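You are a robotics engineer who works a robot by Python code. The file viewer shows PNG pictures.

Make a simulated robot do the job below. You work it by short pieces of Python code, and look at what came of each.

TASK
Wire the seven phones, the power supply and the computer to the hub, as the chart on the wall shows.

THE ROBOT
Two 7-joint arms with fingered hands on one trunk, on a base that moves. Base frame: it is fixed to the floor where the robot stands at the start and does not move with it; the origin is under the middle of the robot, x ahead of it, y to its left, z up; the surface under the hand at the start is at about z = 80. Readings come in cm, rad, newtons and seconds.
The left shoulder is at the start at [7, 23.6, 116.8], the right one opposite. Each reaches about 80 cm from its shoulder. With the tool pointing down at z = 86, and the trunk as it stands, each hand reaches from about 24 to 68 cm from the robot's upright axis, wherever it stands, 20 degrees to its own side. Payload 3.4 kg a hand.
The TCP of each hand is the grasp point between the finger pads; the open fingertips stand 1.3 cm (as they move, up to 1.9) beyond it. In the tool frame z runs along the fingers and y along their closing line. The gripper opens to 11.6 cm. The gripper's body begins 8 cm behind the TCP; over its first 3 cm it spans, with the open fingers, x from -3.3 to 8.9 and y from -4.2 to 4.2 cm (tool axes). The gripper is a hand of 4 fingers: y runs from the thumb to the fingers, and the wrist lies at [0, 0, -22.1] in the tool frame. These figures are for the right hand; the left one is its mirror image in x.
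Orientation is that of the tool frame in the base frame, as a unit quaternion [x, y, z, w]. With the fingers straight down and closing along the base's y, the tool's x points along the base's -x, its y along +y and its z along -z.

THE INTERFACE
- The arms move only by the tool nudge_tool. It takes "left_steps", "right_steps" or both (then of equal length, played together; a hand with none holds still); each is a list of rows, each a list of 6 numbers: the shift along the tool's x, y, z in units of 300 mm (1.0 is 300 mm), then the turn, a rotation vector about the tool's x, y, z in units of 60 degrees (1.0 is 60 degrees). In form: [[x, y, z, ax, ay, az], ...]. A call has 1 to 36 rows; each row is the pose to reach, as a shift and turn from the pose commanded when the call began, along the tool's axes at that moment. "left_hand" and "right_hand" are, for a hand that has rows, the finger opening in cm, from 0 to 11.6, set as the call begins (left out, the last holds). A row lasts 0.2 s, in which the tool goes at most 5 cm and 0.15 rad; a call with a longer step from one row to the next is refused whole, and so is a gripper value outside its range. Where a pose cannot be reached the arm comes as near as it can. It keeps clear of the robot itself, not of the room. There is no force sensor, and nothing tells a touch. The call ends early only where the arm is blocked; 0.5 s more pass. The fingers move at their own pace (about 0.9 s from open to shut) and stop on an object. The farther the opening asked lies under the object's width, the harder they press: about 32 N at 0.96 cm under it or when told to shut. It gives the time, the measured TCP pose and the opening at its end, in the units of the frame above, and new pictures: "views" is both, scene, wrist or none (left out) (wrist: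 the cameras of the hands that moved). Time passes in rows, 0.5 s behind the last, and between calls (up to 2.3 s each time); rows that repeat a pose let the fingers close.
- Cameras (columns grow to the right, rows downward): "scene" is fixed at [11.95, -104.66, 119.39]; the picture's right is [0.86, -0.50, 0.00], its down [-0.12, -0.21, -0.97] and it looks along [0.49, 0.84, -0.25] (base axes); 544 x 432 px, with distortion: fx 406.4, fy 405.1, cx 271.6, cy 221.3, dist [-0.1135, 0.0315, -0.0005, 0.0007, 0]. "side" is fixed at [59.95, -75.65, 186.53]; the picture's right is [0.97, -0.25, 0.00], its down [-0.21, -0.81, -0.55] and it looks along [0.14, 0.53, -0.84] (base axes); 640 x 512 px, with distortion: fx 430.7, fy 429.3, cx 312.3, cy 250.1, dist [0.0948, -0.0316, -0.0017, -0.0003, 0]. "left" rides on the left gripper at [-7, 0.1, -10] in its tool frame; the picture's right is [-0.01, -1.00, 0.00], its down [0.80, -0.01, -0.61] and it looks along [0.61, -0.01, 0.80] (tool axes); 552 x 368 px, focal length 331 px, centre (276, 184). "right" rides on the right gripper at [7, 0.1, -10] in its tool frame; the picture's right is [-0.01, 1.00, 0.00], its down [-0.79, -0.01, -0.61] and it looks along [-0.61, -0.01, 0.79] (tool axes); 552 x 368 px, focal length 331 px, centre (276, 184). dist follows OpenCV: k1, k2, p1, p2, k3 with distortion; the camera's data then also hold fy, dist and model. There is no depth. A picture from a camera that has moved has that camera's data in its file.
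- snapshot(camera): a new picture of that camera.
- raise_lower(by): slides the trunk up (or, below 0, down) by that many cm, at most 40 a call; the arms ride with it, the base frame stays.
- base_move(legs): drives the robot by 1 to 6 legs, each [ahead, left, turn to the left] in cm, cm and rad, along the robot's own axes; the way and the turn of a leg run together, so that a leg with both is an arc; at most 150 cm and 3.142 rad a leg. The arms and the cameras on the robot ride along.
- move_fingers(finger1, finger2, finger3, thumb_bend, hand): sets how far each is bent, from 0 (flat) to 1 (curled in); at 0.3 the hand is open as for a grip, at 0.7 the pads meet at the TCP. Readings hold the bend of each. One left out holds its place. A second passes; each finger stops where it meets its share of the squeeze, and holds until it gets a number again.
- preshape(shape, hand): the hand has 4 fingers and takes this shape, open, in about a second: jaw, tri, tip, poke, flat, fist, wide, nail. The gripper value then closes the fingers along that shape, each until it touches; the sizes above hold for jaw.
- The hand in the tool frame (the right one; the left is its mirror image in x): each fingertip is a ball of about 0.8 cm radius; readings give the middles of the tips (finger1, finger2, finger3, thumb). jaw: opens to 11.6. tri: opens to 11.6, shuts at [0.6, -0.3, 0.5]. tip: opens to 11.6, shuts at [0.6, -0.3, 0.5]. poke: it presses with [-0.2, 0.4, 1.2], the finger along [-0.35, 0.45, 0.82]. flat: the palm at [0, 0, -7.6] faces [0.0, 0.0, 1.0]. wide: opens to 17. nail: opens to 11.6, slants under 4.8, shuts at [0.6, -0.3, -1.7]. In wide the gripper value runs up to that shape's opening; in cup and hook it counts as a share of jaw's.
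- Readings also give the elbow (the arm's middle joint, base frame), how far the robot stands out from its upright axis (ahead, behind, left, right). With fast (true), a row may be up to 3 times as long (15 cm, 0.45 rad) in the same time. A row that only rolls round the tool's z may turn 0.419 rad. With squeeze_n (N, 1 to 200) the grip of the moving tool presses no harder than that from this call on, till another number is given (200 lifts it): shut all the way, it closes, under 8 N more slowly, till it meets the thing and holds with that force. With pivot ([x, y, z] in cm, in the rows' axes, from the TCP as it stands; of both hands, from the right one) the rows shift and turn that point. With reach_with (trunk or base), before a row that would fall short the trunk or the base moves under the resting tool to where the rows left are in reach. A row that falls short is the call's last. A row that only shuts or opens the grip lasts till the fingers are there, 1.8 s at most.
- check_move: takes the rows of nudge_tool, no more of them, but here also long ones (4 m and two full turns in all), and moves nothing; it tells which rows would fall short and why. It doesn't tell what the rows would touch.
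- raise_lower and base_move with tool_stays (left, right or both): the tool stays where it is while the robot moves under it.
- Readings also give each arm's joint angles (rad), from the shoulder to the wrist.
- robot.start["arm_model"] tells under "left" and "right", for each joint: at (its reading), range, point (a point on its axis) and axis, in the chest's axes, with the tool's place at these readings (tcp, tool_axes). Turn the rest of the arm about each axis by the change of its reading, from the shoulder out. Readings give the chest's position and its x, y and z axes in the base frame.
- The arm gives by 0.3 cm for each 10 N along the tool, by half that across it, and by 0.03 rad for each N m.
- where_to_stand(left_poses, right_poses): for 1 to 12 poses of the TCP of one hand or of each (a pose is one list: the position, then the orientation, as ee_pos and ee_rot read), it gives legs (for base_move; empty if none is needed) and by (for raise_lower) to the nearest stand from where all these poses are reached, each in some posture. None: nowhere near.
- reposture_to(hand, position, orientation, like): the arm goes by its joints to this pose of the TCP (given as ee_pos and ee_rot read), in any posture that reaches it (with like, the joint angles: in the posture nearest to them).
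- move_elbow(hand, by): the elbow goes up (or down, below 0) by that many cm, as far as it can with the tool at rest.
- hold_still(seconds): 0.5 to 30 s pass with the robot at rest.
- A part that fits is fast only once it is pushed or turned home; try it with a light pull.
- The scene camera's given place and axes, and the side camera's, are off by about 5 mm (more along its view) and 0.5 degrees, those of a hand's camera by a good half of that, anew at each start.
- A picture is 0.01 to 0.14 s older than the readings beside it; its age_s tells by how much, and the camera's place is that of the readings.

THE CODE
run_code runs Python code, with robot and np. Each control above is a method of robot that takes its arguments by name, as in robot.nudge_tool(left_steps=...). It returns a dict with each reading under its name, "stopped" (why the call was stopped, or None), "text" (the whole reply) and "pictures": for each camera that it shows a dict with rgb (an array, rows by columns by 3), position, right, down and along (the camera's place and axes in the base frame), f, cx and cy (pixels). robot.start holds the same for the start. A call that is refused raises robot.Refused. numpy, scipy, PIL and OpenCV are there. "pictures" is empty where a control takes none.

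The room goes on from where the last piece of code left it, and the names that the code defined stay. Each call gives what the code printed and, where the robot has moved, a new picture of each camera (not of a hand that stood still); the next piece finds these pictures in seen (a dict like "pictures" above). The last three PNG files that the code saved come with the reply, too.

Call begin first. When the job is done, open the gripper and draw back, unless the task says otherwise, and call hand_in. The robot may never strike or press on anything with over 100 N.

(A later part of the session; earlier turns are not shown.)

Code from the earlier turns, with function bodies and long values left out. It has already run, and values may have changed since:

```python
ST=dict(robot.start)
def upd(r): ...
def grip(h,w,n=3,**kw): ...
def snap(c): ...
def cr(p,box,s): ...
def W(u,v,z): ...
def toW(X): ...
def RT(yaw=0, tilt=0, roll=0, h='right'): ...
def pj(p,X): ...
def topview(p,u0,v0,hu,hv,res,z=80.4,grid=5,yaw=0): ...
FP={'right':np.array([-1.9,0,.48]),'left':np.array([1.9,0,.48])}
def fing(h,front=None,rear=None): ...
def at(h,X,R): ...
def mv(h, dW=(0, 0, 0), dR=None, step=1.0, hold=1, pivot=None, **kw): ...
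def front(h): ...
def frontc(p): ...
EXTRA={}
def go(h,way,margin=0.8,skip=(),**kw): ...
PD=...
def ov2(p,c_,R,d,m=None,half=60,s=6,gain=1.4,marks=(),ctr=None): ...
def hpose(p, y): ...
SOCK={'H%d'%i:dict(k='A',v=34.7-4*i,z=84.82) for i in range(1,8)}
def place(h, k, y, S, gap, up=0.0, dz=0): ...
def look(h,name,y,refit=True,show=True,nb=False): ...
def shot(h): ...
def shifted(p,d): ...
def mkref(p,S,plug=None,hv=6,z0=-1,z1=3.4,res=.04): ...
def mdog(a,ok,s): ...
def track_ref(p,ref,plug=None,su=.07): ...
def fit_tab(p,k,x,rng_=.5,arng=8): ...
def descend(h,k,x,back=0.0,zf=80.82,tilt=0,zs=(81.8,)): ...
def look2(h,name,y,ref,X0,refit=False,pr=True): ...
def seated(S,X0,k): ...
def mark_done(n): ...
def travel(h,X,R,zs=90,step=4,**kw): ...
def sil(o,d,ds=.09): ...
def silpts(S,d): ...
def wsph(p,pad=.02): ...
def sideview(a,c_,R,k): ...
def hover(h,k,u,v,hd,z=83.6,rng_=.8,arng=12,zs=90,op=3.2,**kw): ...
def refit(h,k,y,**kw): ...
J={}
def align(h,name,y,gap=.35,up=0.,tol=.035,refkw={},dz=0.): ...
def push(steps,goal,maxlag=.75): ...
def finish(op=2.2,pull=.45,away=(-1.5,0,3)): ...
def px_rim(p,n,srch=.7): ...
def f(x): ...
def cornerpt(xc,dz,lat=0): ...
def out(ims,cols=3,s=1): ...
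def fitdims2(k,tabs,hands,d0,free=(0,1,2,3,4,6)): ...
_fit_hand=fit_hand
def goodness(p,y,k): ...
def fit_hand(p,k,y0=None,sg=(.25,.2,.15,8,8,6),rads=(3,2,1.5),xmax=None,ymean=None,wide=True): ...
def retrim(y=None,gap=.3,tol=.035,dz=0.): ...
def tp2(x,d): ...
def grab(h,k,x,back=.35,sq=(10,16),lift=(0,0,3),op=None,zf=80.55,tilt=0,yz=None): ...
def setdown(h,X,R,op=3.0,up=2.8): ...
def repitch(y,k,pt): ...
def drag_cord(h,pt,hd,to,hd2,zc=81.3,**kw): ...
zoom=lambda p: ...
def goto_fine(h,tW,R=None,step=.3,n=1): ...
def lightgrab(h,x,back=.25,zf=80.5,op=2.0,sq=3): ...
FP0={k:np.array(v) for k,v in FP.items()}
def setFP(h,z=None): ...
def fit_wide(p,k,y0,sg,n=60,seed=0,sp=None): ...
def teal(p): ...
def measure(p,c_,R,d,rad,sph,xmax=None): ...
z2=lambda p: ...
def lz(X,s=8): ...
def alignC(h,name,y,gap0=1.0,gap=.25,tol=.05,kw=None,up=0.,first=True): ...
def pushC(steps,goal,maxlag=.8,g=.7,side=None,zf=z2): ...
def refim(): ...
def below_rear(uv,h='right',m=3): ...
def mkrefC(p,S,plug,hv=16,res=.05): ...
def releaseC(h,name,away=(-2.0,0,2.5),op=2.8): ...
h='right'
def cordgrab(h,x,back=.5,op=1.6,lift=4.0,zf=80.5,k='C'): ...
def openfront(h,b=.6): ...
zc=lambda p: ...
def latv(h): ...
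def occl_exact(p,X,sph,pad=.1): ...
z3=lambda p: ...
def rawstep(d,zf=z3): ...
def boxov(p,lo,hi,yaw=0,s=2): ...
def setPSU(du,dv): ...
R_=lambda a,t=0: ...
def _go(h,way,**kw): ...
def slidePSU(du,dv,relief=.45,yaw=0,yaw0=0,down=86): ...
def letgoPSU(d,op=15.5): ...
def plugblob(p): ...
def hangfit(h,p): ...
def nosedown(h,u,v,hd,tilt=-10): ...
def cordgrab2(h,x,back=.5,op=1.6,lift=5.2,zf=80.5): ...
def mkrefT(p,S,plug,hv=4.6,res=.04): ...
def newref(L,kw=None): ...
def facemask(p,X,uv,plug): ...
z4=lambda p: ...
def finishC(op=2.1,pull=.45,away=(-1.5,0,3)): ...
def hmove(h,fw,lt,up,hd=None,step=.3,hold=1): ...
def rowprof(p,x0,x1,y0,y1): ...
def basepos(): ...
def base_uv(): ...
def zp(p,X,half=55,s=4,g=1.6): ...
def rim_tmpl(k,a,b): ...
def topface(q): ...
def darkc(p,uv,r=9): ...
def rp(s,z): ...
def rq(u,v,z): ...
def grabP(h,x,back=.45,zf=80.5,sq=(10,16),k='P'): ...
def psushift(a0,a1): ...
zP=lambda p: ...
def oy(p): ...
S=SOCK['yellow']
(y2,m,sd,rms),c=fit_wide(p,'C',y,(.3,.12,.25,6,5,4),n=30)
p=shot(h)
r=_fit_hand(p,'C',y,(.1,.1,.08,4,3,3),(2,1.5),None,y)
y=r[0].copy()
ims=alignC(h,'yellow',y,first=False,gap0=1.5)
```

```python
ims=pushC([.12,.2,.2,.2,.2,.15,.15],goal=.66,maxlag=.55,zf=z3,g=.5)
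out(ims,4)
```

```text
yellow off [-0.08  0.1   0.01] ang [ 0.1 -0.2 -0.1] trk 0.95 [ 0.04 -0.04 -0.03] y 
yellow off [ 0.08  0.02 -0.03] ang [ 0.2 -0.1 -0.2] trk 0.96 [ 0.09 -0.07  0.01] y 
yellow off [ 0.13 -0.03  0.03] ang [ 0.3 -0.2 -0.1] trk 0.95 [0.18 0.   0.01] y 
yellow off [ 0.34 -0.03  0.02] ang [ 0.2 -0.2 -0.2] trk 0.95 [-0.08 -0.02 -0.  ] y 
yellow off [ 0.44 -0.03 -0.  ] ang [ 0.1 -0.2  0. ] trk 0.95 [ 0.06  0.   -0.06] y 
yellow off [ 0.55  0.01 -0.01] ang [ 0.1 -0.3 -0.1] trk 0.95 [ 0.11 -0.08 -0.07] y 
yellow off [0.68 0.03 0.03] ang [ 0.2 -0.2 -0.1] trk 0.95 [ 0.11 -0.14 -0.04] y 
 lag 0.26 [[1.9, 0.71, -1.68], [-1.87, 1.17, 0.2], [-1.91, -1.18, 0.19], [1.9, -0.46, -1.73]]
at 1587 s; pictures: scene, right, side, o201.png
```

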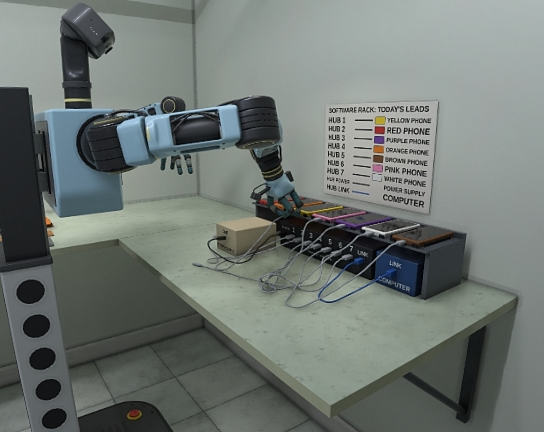

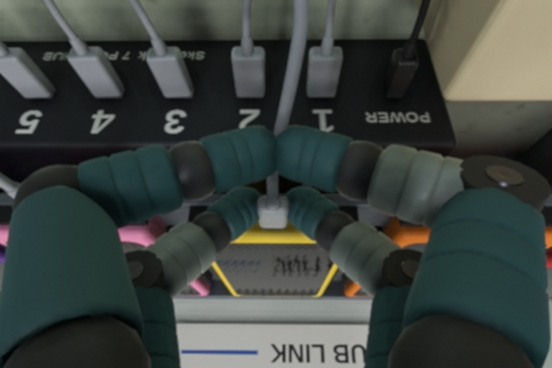

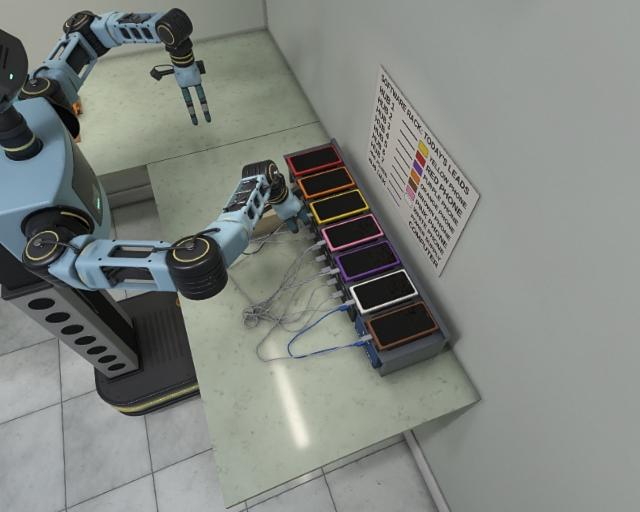

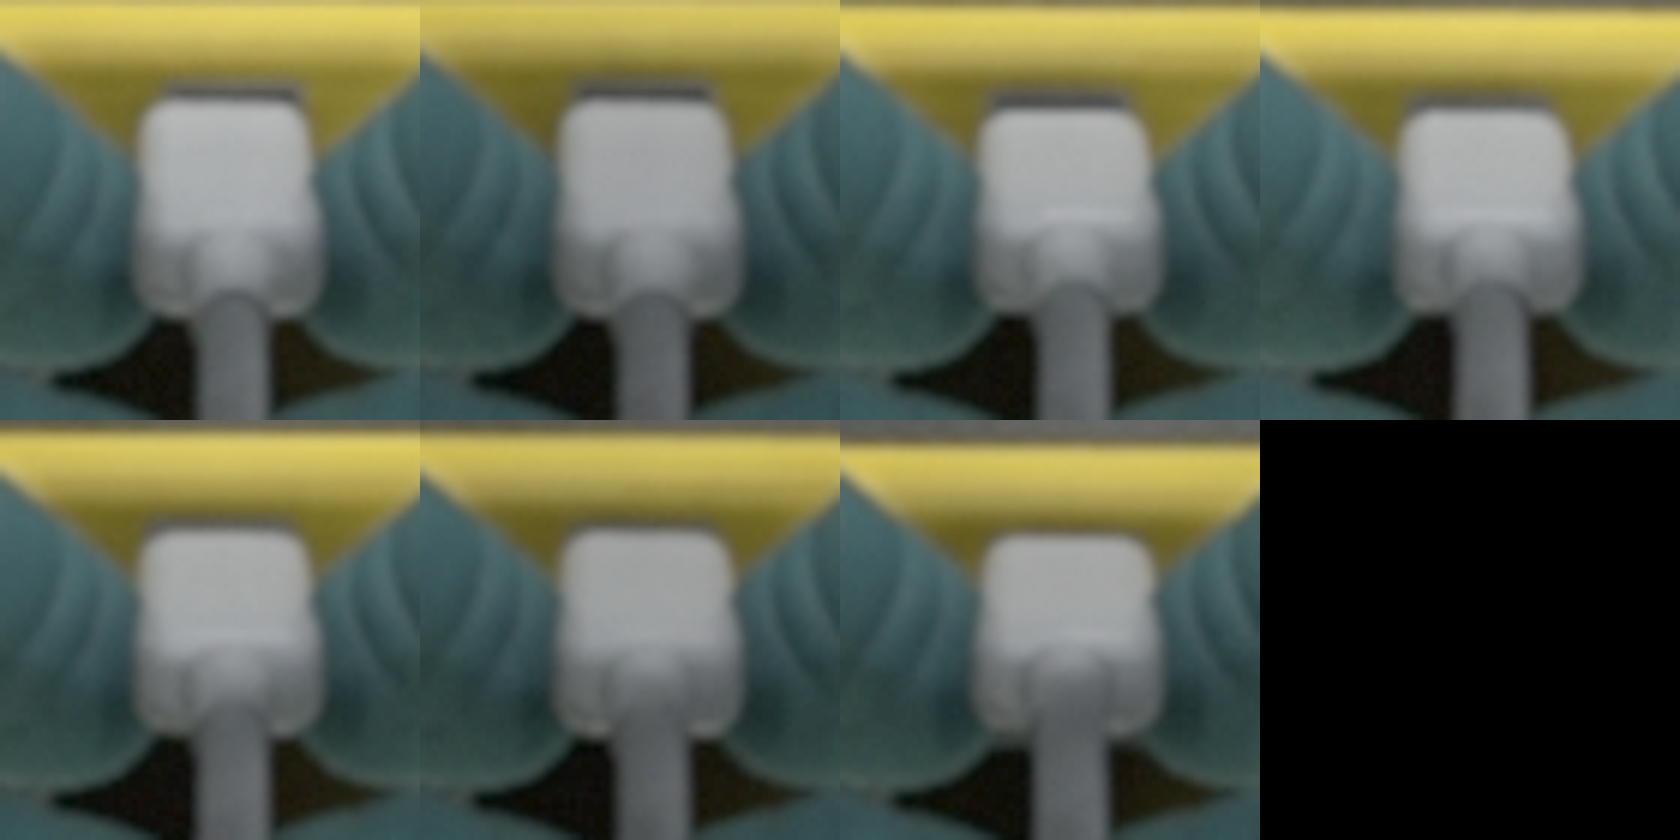

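```python
ims=[rawstep([.15,0,-.04]),rawstep([.15,0,-.02])];print(ST[h+'_fingertips'])
out(ims,4)
```

```text
yellow off [ 0.77  0.11 -0.01] ang [ 0.1 -0.3  0. ] trk 0.94 [-0.   -0.06 -0.1 ] y 
    cmd 1.1
yellow off [0.79 0.09 0.01] ang [ 0.1 -0.3  0. ] trk 0.94 [-0.01 -0.05 -0.1 ] y 
    cmd 1.25
[[1.9, 0.71, -1.68], [-1.91, 1.15, 0.16], [-1.91, -1.18, 0.19], [1.9, -0.46, -1.73]]
at 1588 s; pictures: scene, side, o202.png
```

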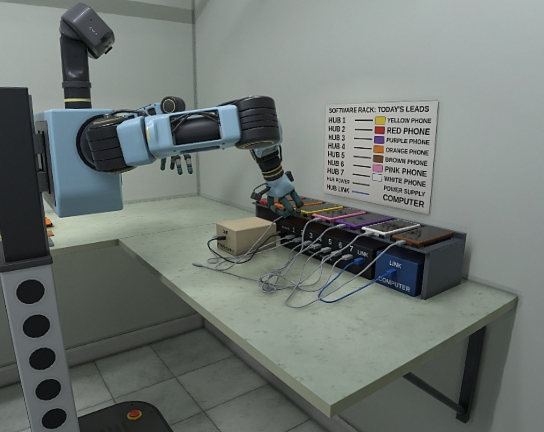

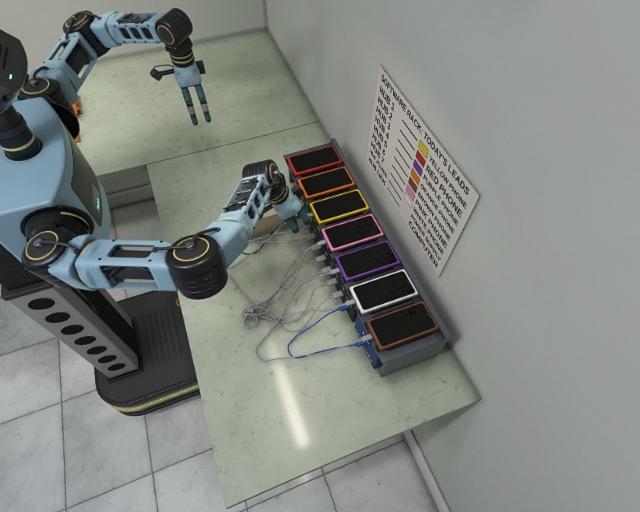

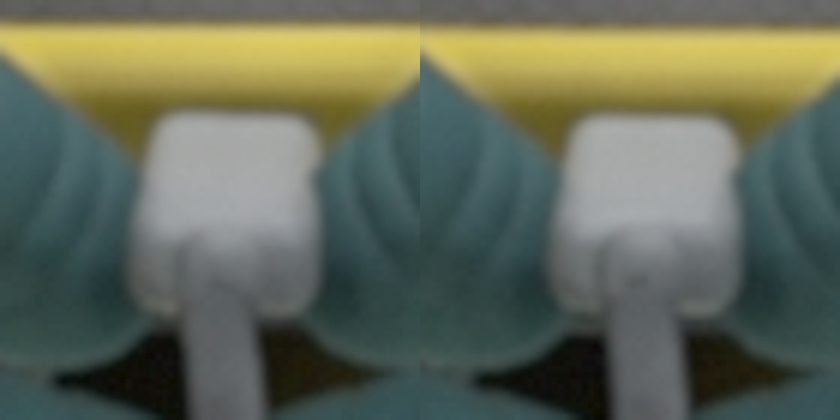

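```python
ims=[rawstep([-.46,-.06,0]),rawstep([-.25,0,0])];rawstep([.12,0,0])
releaseC(h,'yellow');J['modeC']=False
p=shot(h);uv=pj(p,W(S['u']-.8,S['v'],S['z'])).astype(int)
out(ims+[p['rgb'],cr(p,(uv[0]-45,uv[1]-45,uv[0]+45,uv[1]+45),4.6)],4)
```

```text
yellow off [ 0.84 -0.01 -0.01] ang [ 0.3 -0.2  0. ] trk 0.95 [ 0.11 -0.12 -0.09] y 
    cmd 0.79
yellow off [ 0.71 -0.06  0.  ] ang [ 0.2 -0.2 -0.1] trk 0.95 [ 0.06 -0.03 -0.11] y 
    cmd 0.54
yellow off [ 0.68 -0.06 -0.01] ang [ 0.2 -0.1 -0.1] trk 0.95 [ 0.06 -0.04 -0.12] y 
    cmd 0.66
[[1.9, 0.71, -1.68], [-1.89, 2.37, 0.38], [-1.96, -2.29, 0.5], [1.9, -0.46, -1.73]]
[[1.9, 2.24, -1.71], [-1.91, 2.28, -1.67], [-1.89, -2.24, -1.69], [1.91, -2.23, -1.69]] nail
at 1595 s; pictures: scene, right, side, o203.png
```

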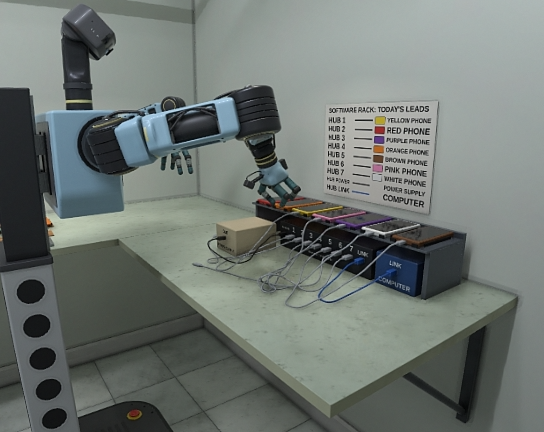

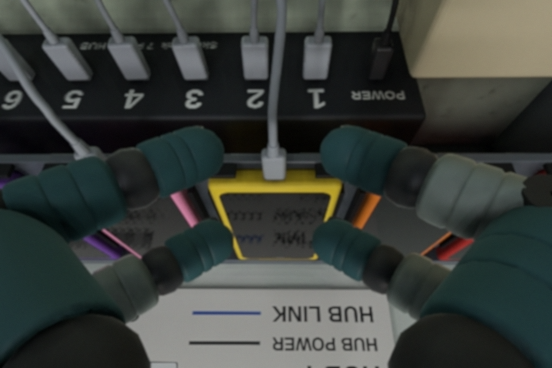

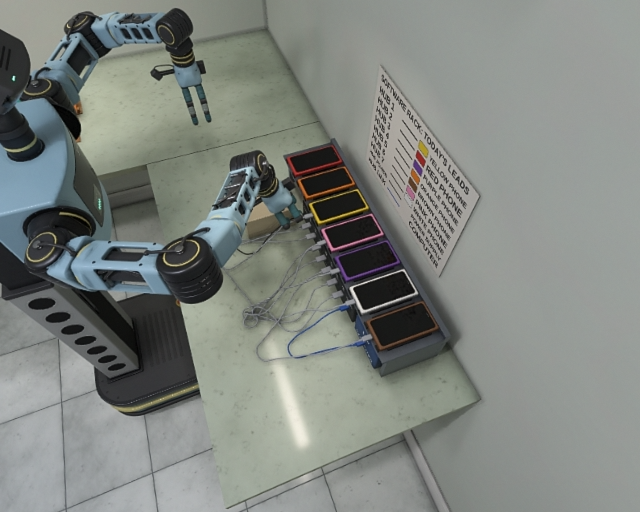

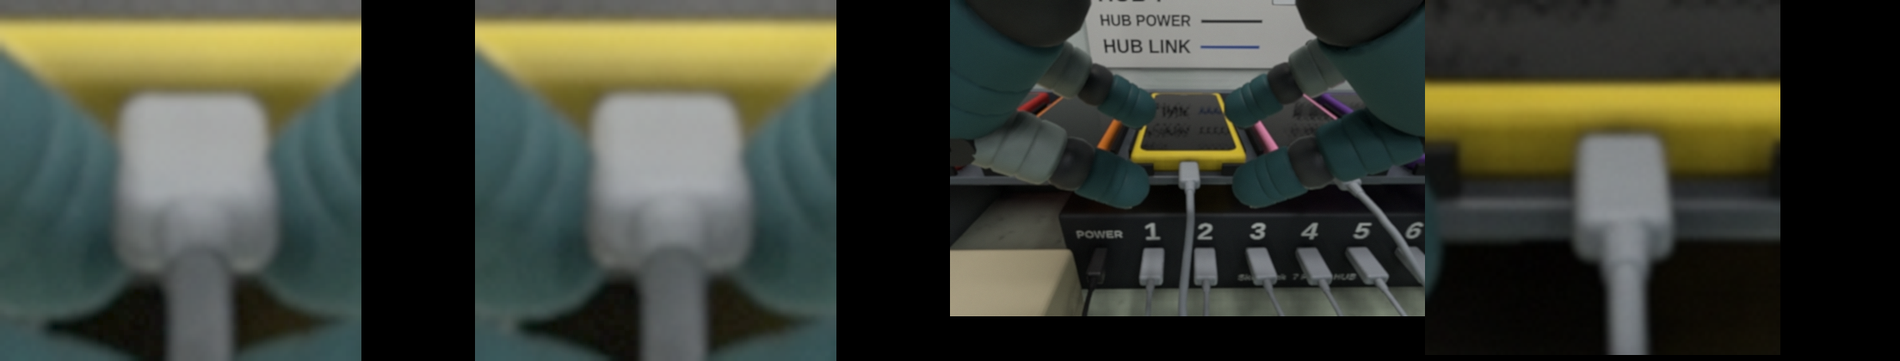

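```python
go(h,[at(h,W(-12,28,101),RT(0,15,h=h)),at(h,W(-28,33,98),RT(0,-5,h=h))],step=3,hold=1,quiet=True)
grip(h,7,3);p=shot(h)
ims=[p['rgb'],topview(p,-26,33,12,14,.04,80.3,2)]
go(h,[at(h,W(-31,34,90),RT(60,0,h=h))],step=3,hold=1,quiet=True);p=shot(h)
out(ims+[p['rgb'],topview(p,-30,35,7,9,.025,80.3,1)],2)
```

```text
at 1601 s; pictures: scene, right, side, o204.png
```

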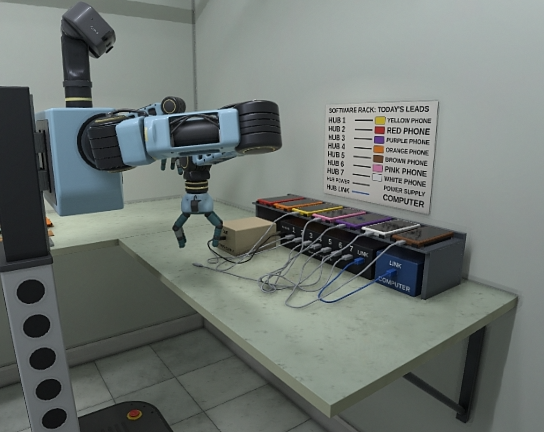

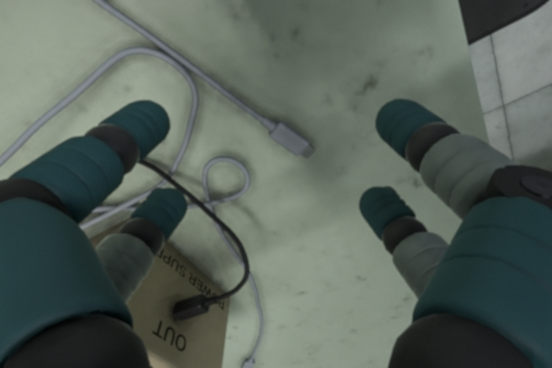

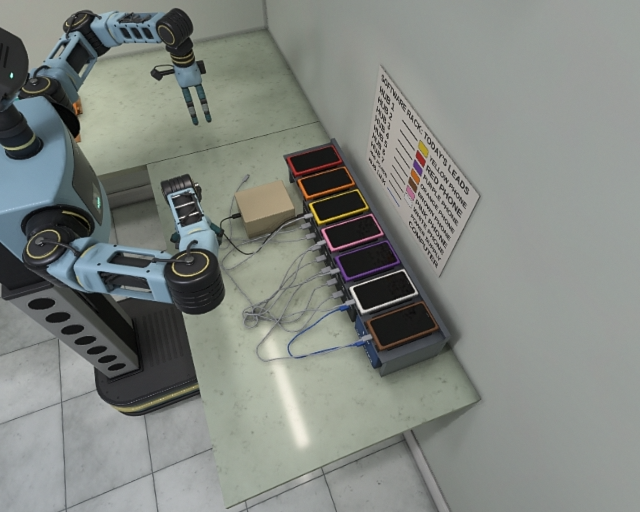

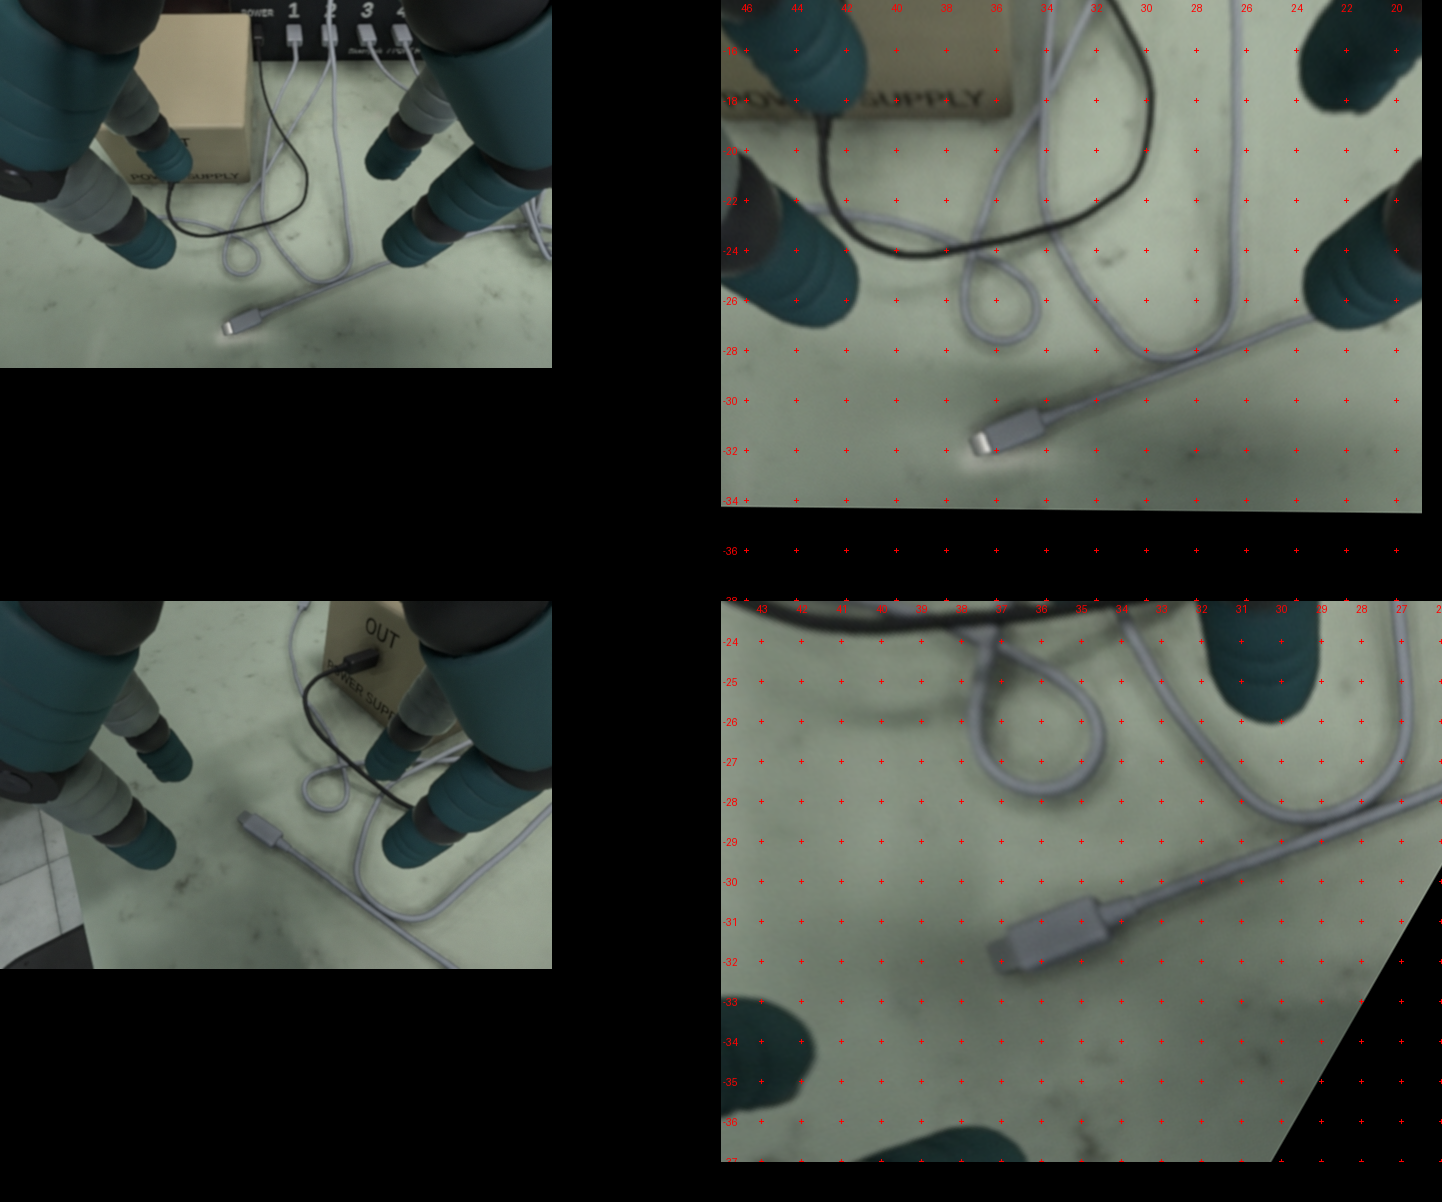

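```python
x,p,im=hover(h,'C',-31.35,35.5,110,z=85.5,rng_=.3,arng=4,zs=86,op=1.7)
out([im,p['rgb'],topview(p,-30.5,34,4,6,.018,80.3,1)],3)
```

```text
hover [-31.49  35.4  111.49] 0.44 124
at 1605 s; pictures: scene, right, side, o205.png
```

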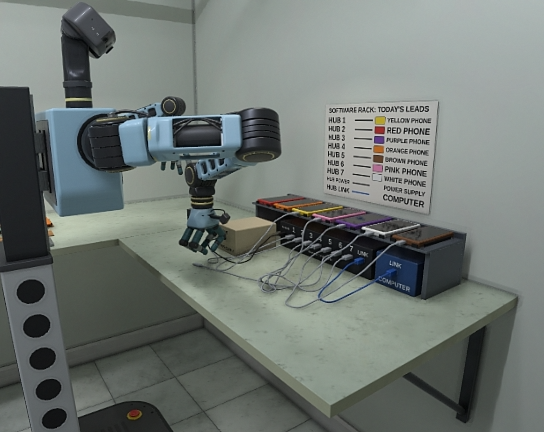

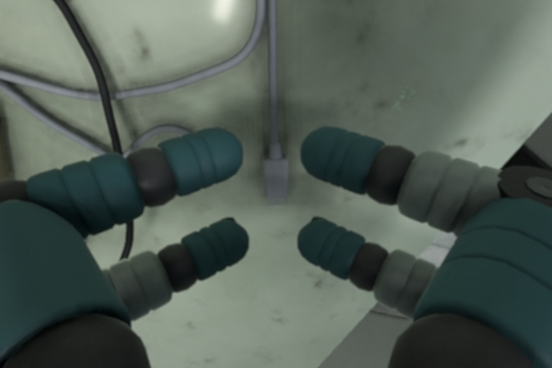

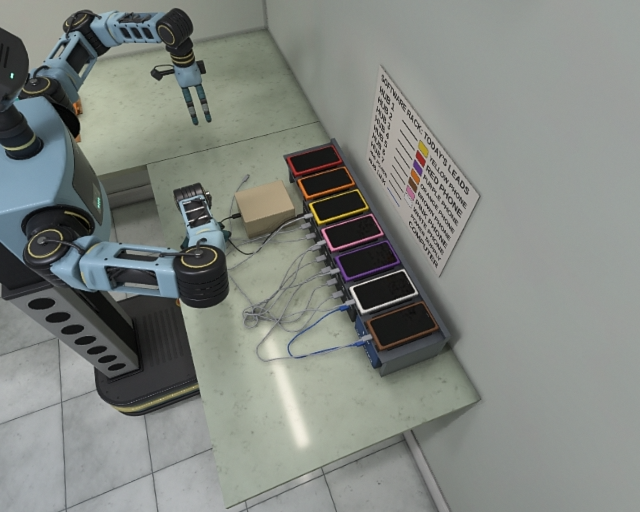

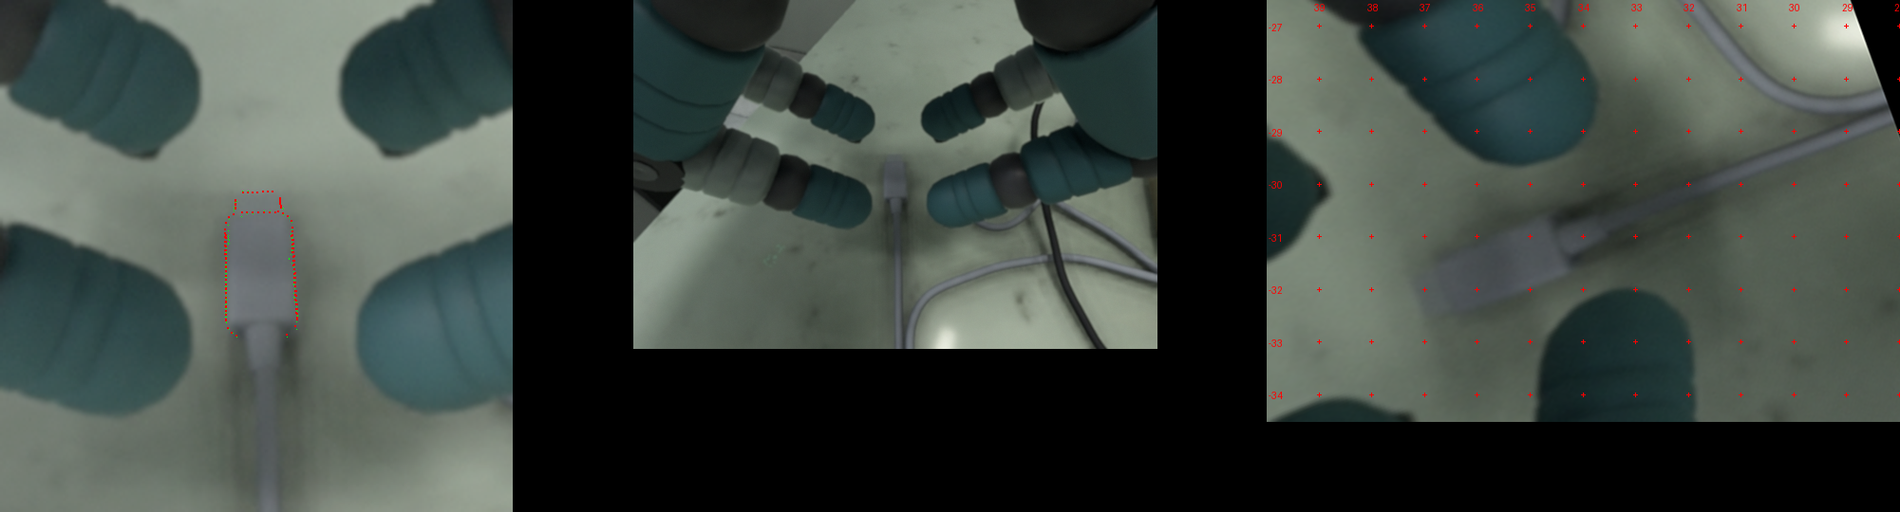

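```python
x[2]=110.5
ims=cordgrab2(h,x,back=.4,op=1.65,lift=.8,zf=80.5)
b=snap('scene');ims.append(cr(b,(170,215,260,290),4.7))
mv(h,(-3.0,-1.0,1.5),step=.7,hold=0);mv(h,(-.5,0,3.8),step=.8,hold=0);print(ST[h+'_fingertips']);ims.append(zc(shot(h)))
openfront(h);p=shot(h);print(hangfit(h,p),front(h))
out(ims+[zc(p),p['rgb']],4)
```

```text
[[1.89, 0.72, -1.64], [-1.96, 1.06, -1.85], [-1.86, -1.16, -1.9], [1.88, -0.52, -1.72]]
[[1.89, 0.72, -1.64], [-1.91, 0.89, -1.96], [-1.9, -1.04, -1.92], [1.88, -0.52, -1.72]]
[[1.89, 0.72, -1.64], [-1.91, 0.89, -1.96], [-1.9, -1.04, -1.92], [1.88, -0.52, -1.72]]
[[1.89, 0.72, -1.64], [-1.87, 2.18, 0.51], [-1.91, -2.27, 0.5], [1.88, -0.52, -1.72]]
 blob {'top': 158.0, 'bot': 186.0, 'cx': 292.5, 'cy': 172.1, 'wmax': 31.0} lat -0.63 up -0.47
(np.float64(-0.6349574990378927), np.float64(-0.465292537115321)) [-35.064  34.051  84.906]
at 1619 s; pictures: scene, right, side, o206.png
```

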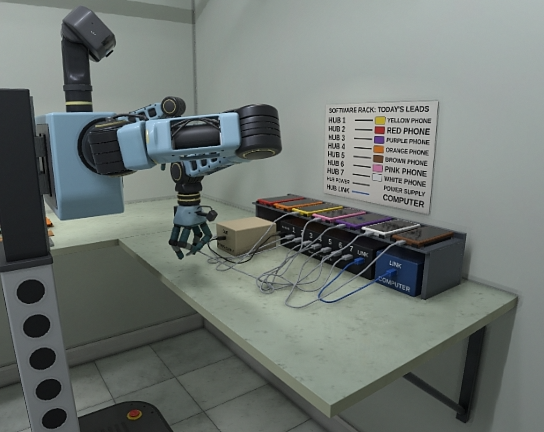

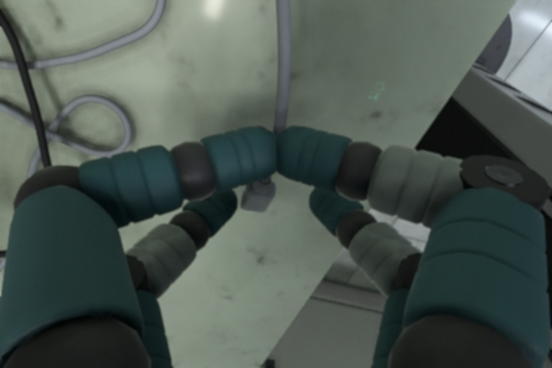

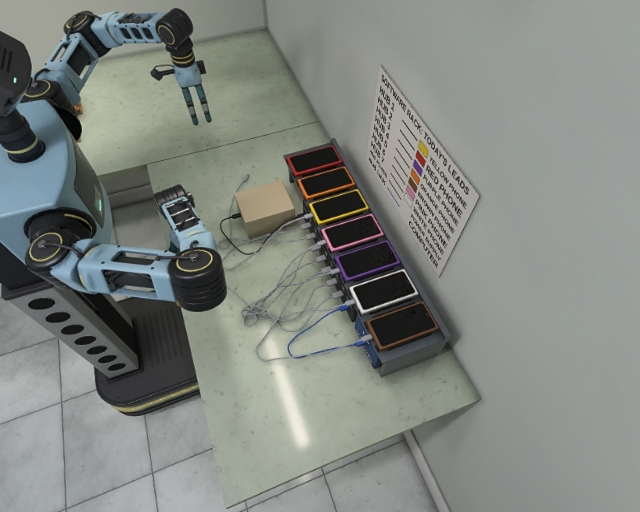

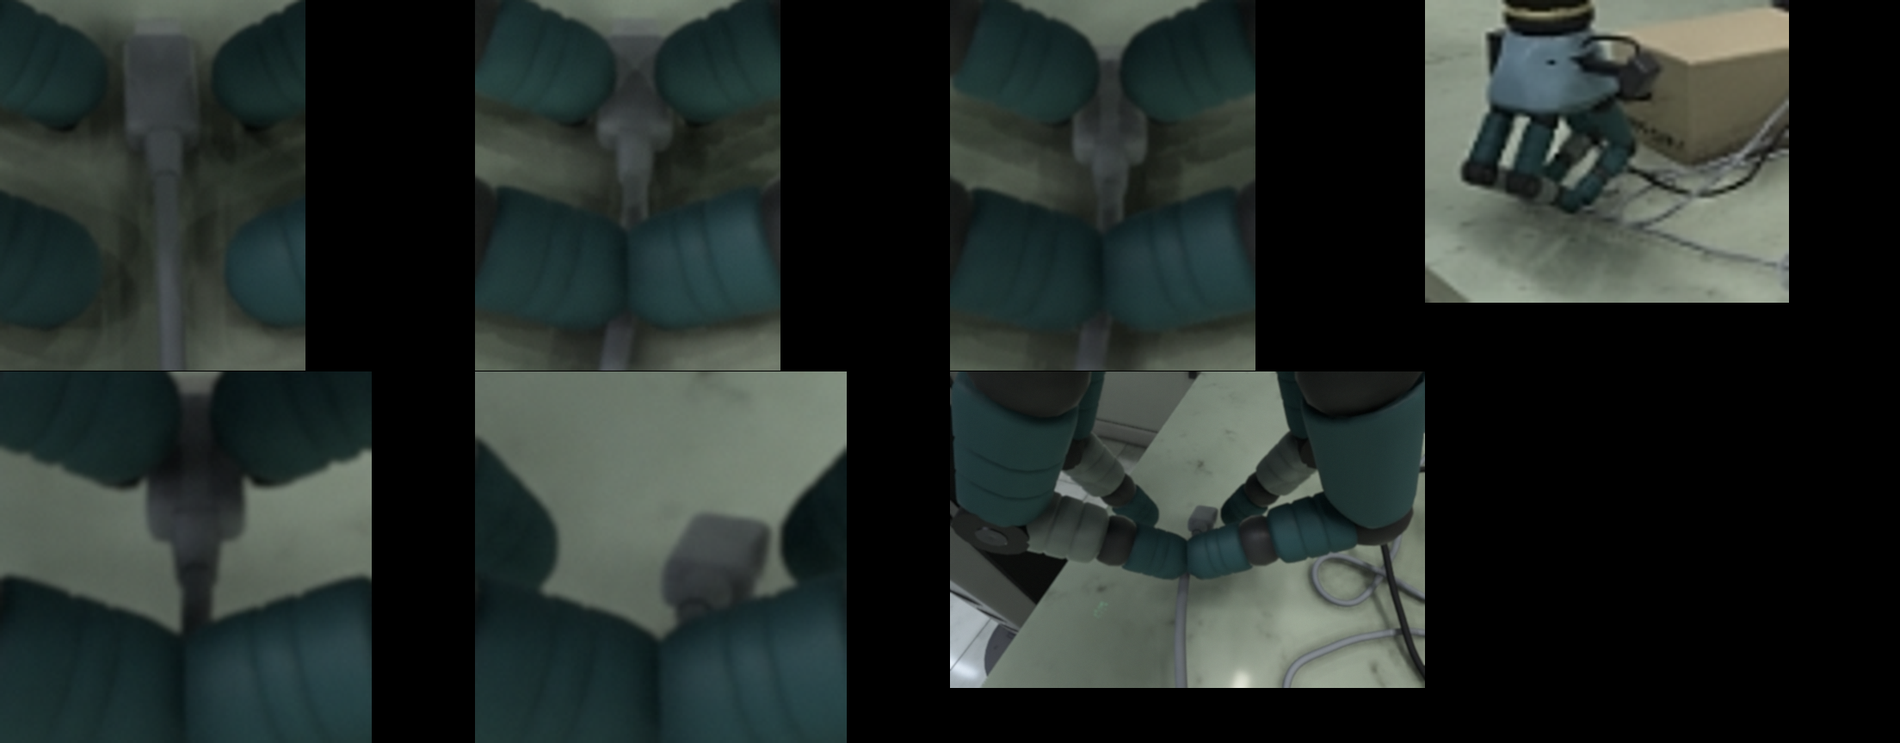

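```python
ims,r=nosedown(h,-34.8,33.6,110,tilt=-20)
print(front(h),frontc(shot(h)))
out(ims,3)
```

```text
blob {'top': 153.0, 'bot': 185.0, 'cx': 291.5, 'cy': 169.7, 'wmax': 32.0} lat -0.59 up -0.36
 blob {'top': 153.0, 'bot': 185.0, 'cx': 291.8, 'cy': 169.4, 'wmax': 32.0} lat -0.60 up -0.35
 blob {'top': 149.0, 'bot': 185.0, 'cx': 292.2, 'cy': 167.3, 'wmax': 32.0} lat -0.62 up -0.26
[-34.554  32.98   81.397] [-34.465  33.11   81.342]
at 1622 s; pictures: scene, right, side, o207.png
```

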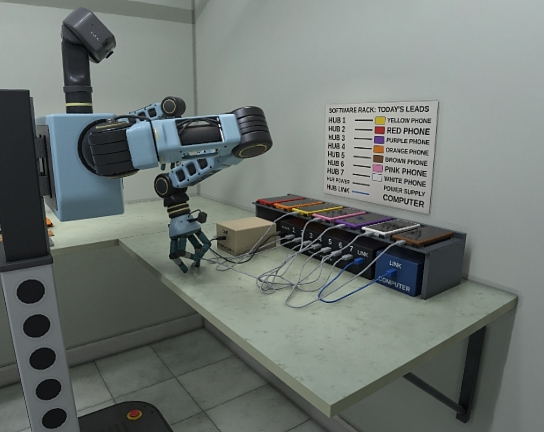

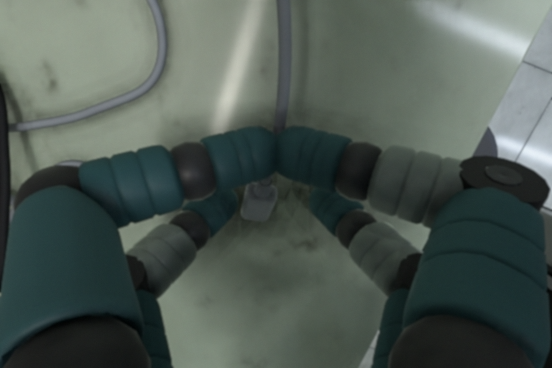

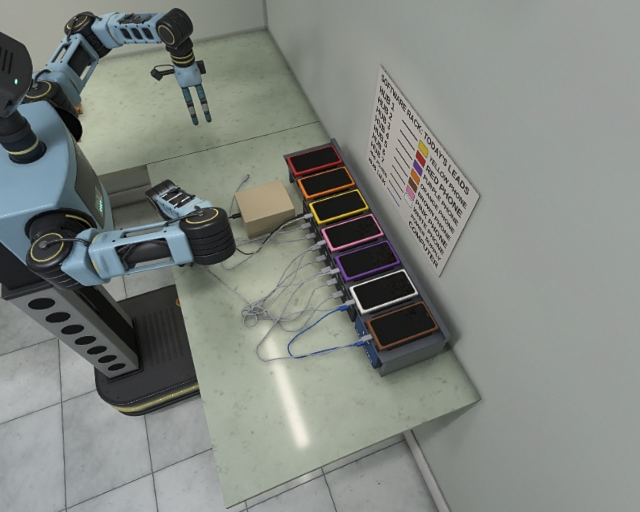

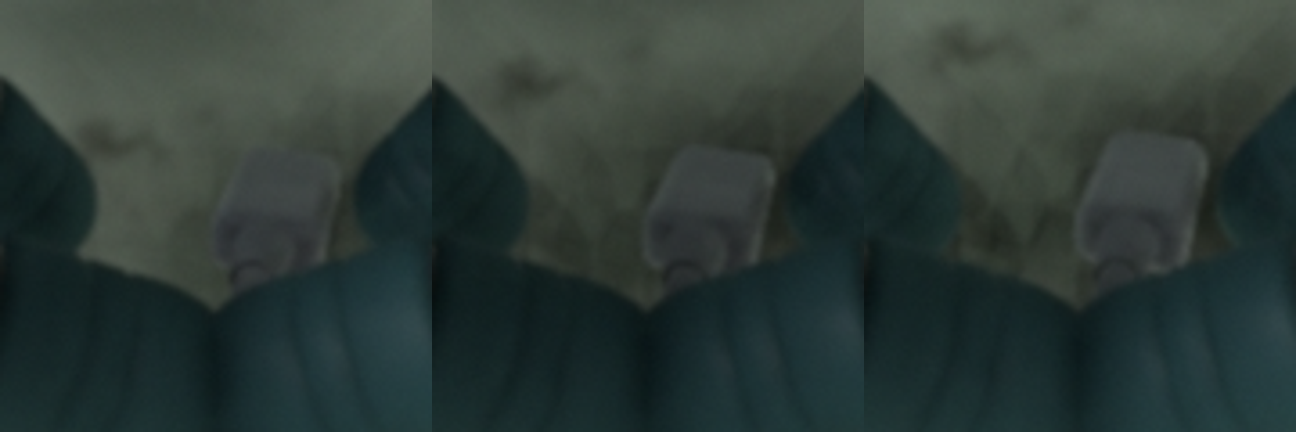

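```python
hmove(h,-.3,-.6,-.12,hd=110);p=shot(h);ims=[zc(p)];r=hangfit(h,p);print(front(h),frontc(p))
fing(h,front=.85);print(ST[h+'_fingertips']);ims.append(zc(shot(h)))
t=np.array(ST[h+'_fingertips'])
if t[1,1]-t[2,1]>3.0:
    mv(h,(0,0,.15),step=.3,hold=0);fing(h,front=.85);print(ST[h+'_fingertips']);ims.append(zc(shot(h)))
mv(h,(0,0,3.5),step=.8,hold=1);setFP(h);p=shot(h);print(ST[h+'_fingertips'])
out(ims+[zc(p)],4)
```

```text
blob {'top': 147.0, 'bot': 184.0, 'cx': 289.8, 'cy': 165.5, 'wmax': 32.0} lat -0.52 up -0.18
[-33.677  33.011  81.197] [-33.74   32.967  81.283]
[[1.89, 0.72, -1.64], [-1.95, 1.89, 0.52], [-1.96, -0.4, -0.21], [1.88, -0.52, -1.72]]
[[1.89, 0.72, -1.64], [-1.9, 2.18, 0.6], [-1.94, -0.13, -0.43], [1.88, -0.52, -1.72]]
at 1626 s; pictures: scene, right, side, o208.png
```

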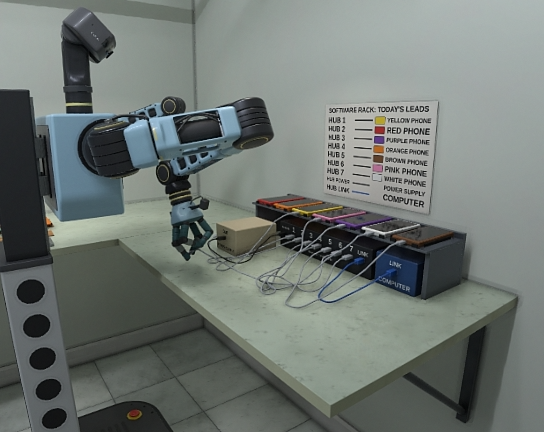

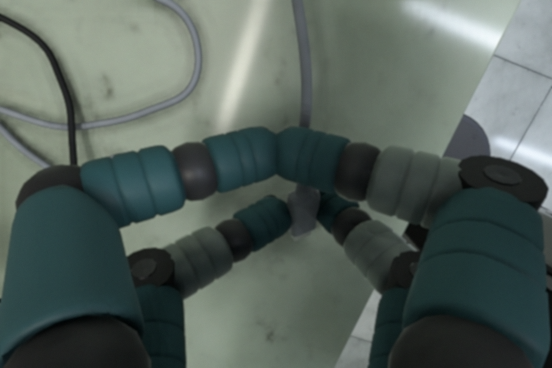

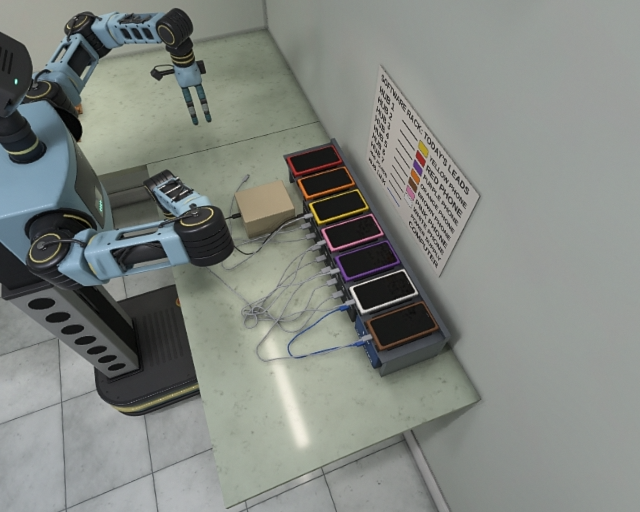

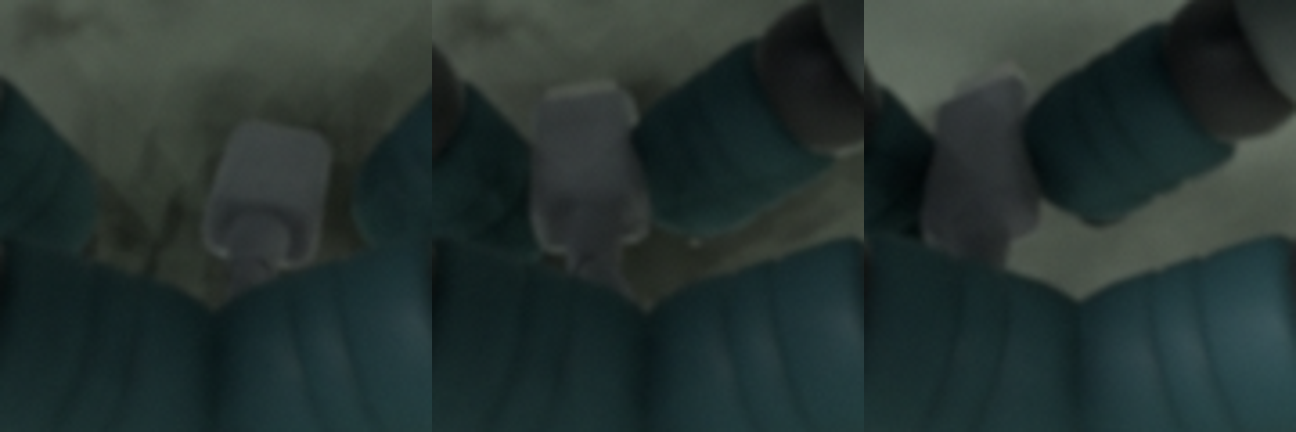

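```python
FP[h]=np.array([FP0[h][0],1.0,.1])
go(h,[at(h,W(-34.3,34.5,83),RT(105,12,h=h)),at(h,W(-34.5,35.2,81.6),RT(105,12,h=h))],step=.8,hold=1,quiet=True,skip=('table',))
ims=[zc(shot(h))]
upd(robot.nudge_tool(**{h+'_steps':[[0]*6]},squeeze_n=32));fing(h,front=.6);print(ST[h+'_fingertips']);ims.append(zc(shot(h)))
grip(h,3.0,4,squeeze_n=32);FP[h]=FP0[h].copy();print(ST[h+'_fingertips'])
go(h,[at(h,W(-34.3,34.5,84.5),RT(105,0,h=h))],step=1,hold=1,quiet=True,skip=('table',))
p=shot(h);out(ims+[p['rgb'],topview(p,-34,33,4,6,.018,80.3,1)],4)
```

```text
[[1.91, 0.68, -1.78], [-1.94, 2.19, 0.43], [-1.97, -2.26, 0.33], [1.91, -0.37, -1.76]]
[[1.95, 2.31, -1.67], [-1.92, 2.36, -1.76], [-1.84, -2.28, -1.71], [1.9, -2.25, -1.8]]
at 1632 s; pictures: scene, right, side, o209.png
```

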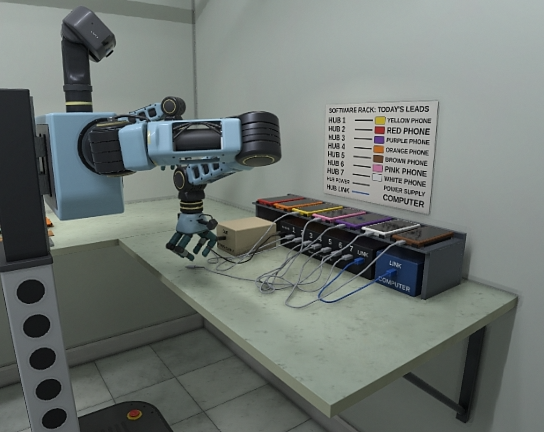

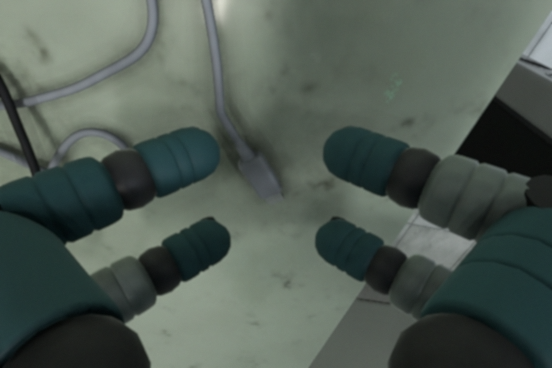

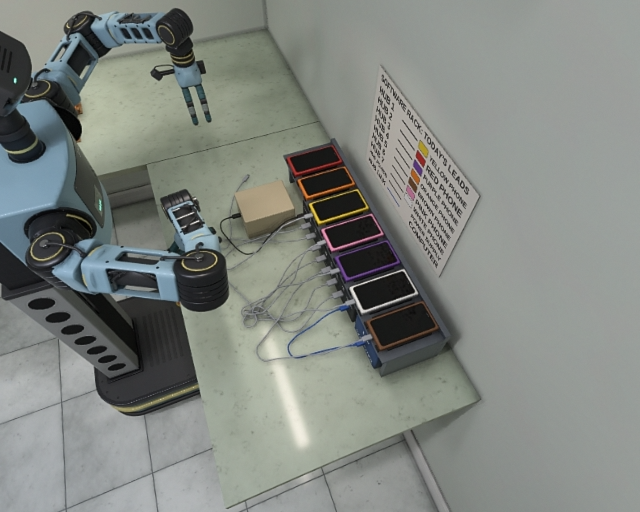

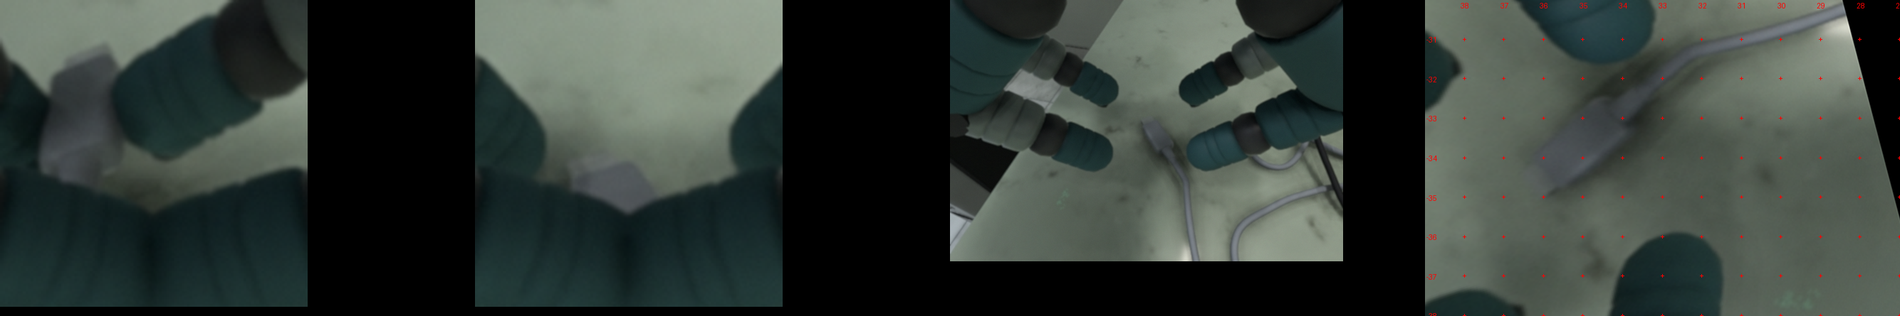

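```python
x,m,s_=fit_tab(p,'C',(-33.5,34.9,133),.4,6);print(x,s_);im=ov2(p,*tp2(x,PD['C']),PD['C'],m,45,4)
x2=np.array([x[0]+.05,x[1]+.05,123])
ims=cordgrab2(h,x2,back=.6,op=1.9,lift=.8,zf=80.5)
mv(h,(-1.5,-.5,1.5),step=.7,hold=0);mv(h,(0,0,3.8),step=.8,hold=0);print(ST[h+'_fingertips'])
openfront(h);p=shot(h);print(hangfit(h,p),front(h))
out([im]+ims+[zc(p)],5)
```

```text
[-33.556  34.888 130.71 ] 0.4640221717239269
[[1.97, 0.77, -1.91], [-1.91, 1.1, -1.92], [-1.85, -1.2, -1.96], [1.9, -0.54, -1.9]]
[[1.92, 0.76, -1.8], [-1.87, 1.16, -1.85], [-1.88, -1.08, -1.87], [1.86, -0.51, -1.82]]
[[1.98, 0.72, -1.82], [-1.92, 0.75, -2.0], [-1.9, -0.88, -1.99], [1.86, -0.51, -1.82]]
[[1.93, 0.7, -1.71], [-1.88, 2.14, 0.36], [-1.85, -2.04, 0.21], [1.92, -0.43, -1.72]]
 blob {'top': 162.0, 'bot': 187.0, 'cx': 269.6, 'cy': 173.9, 'wmax': 29.0} lat 0.34 up -0.54
(np.float64(0.339868570833941), np.float64(-0.5429942769838078)) [-34.536  33.833  84.53 ]
at 1646 s; pictures: scene, right, side, o210.png
```

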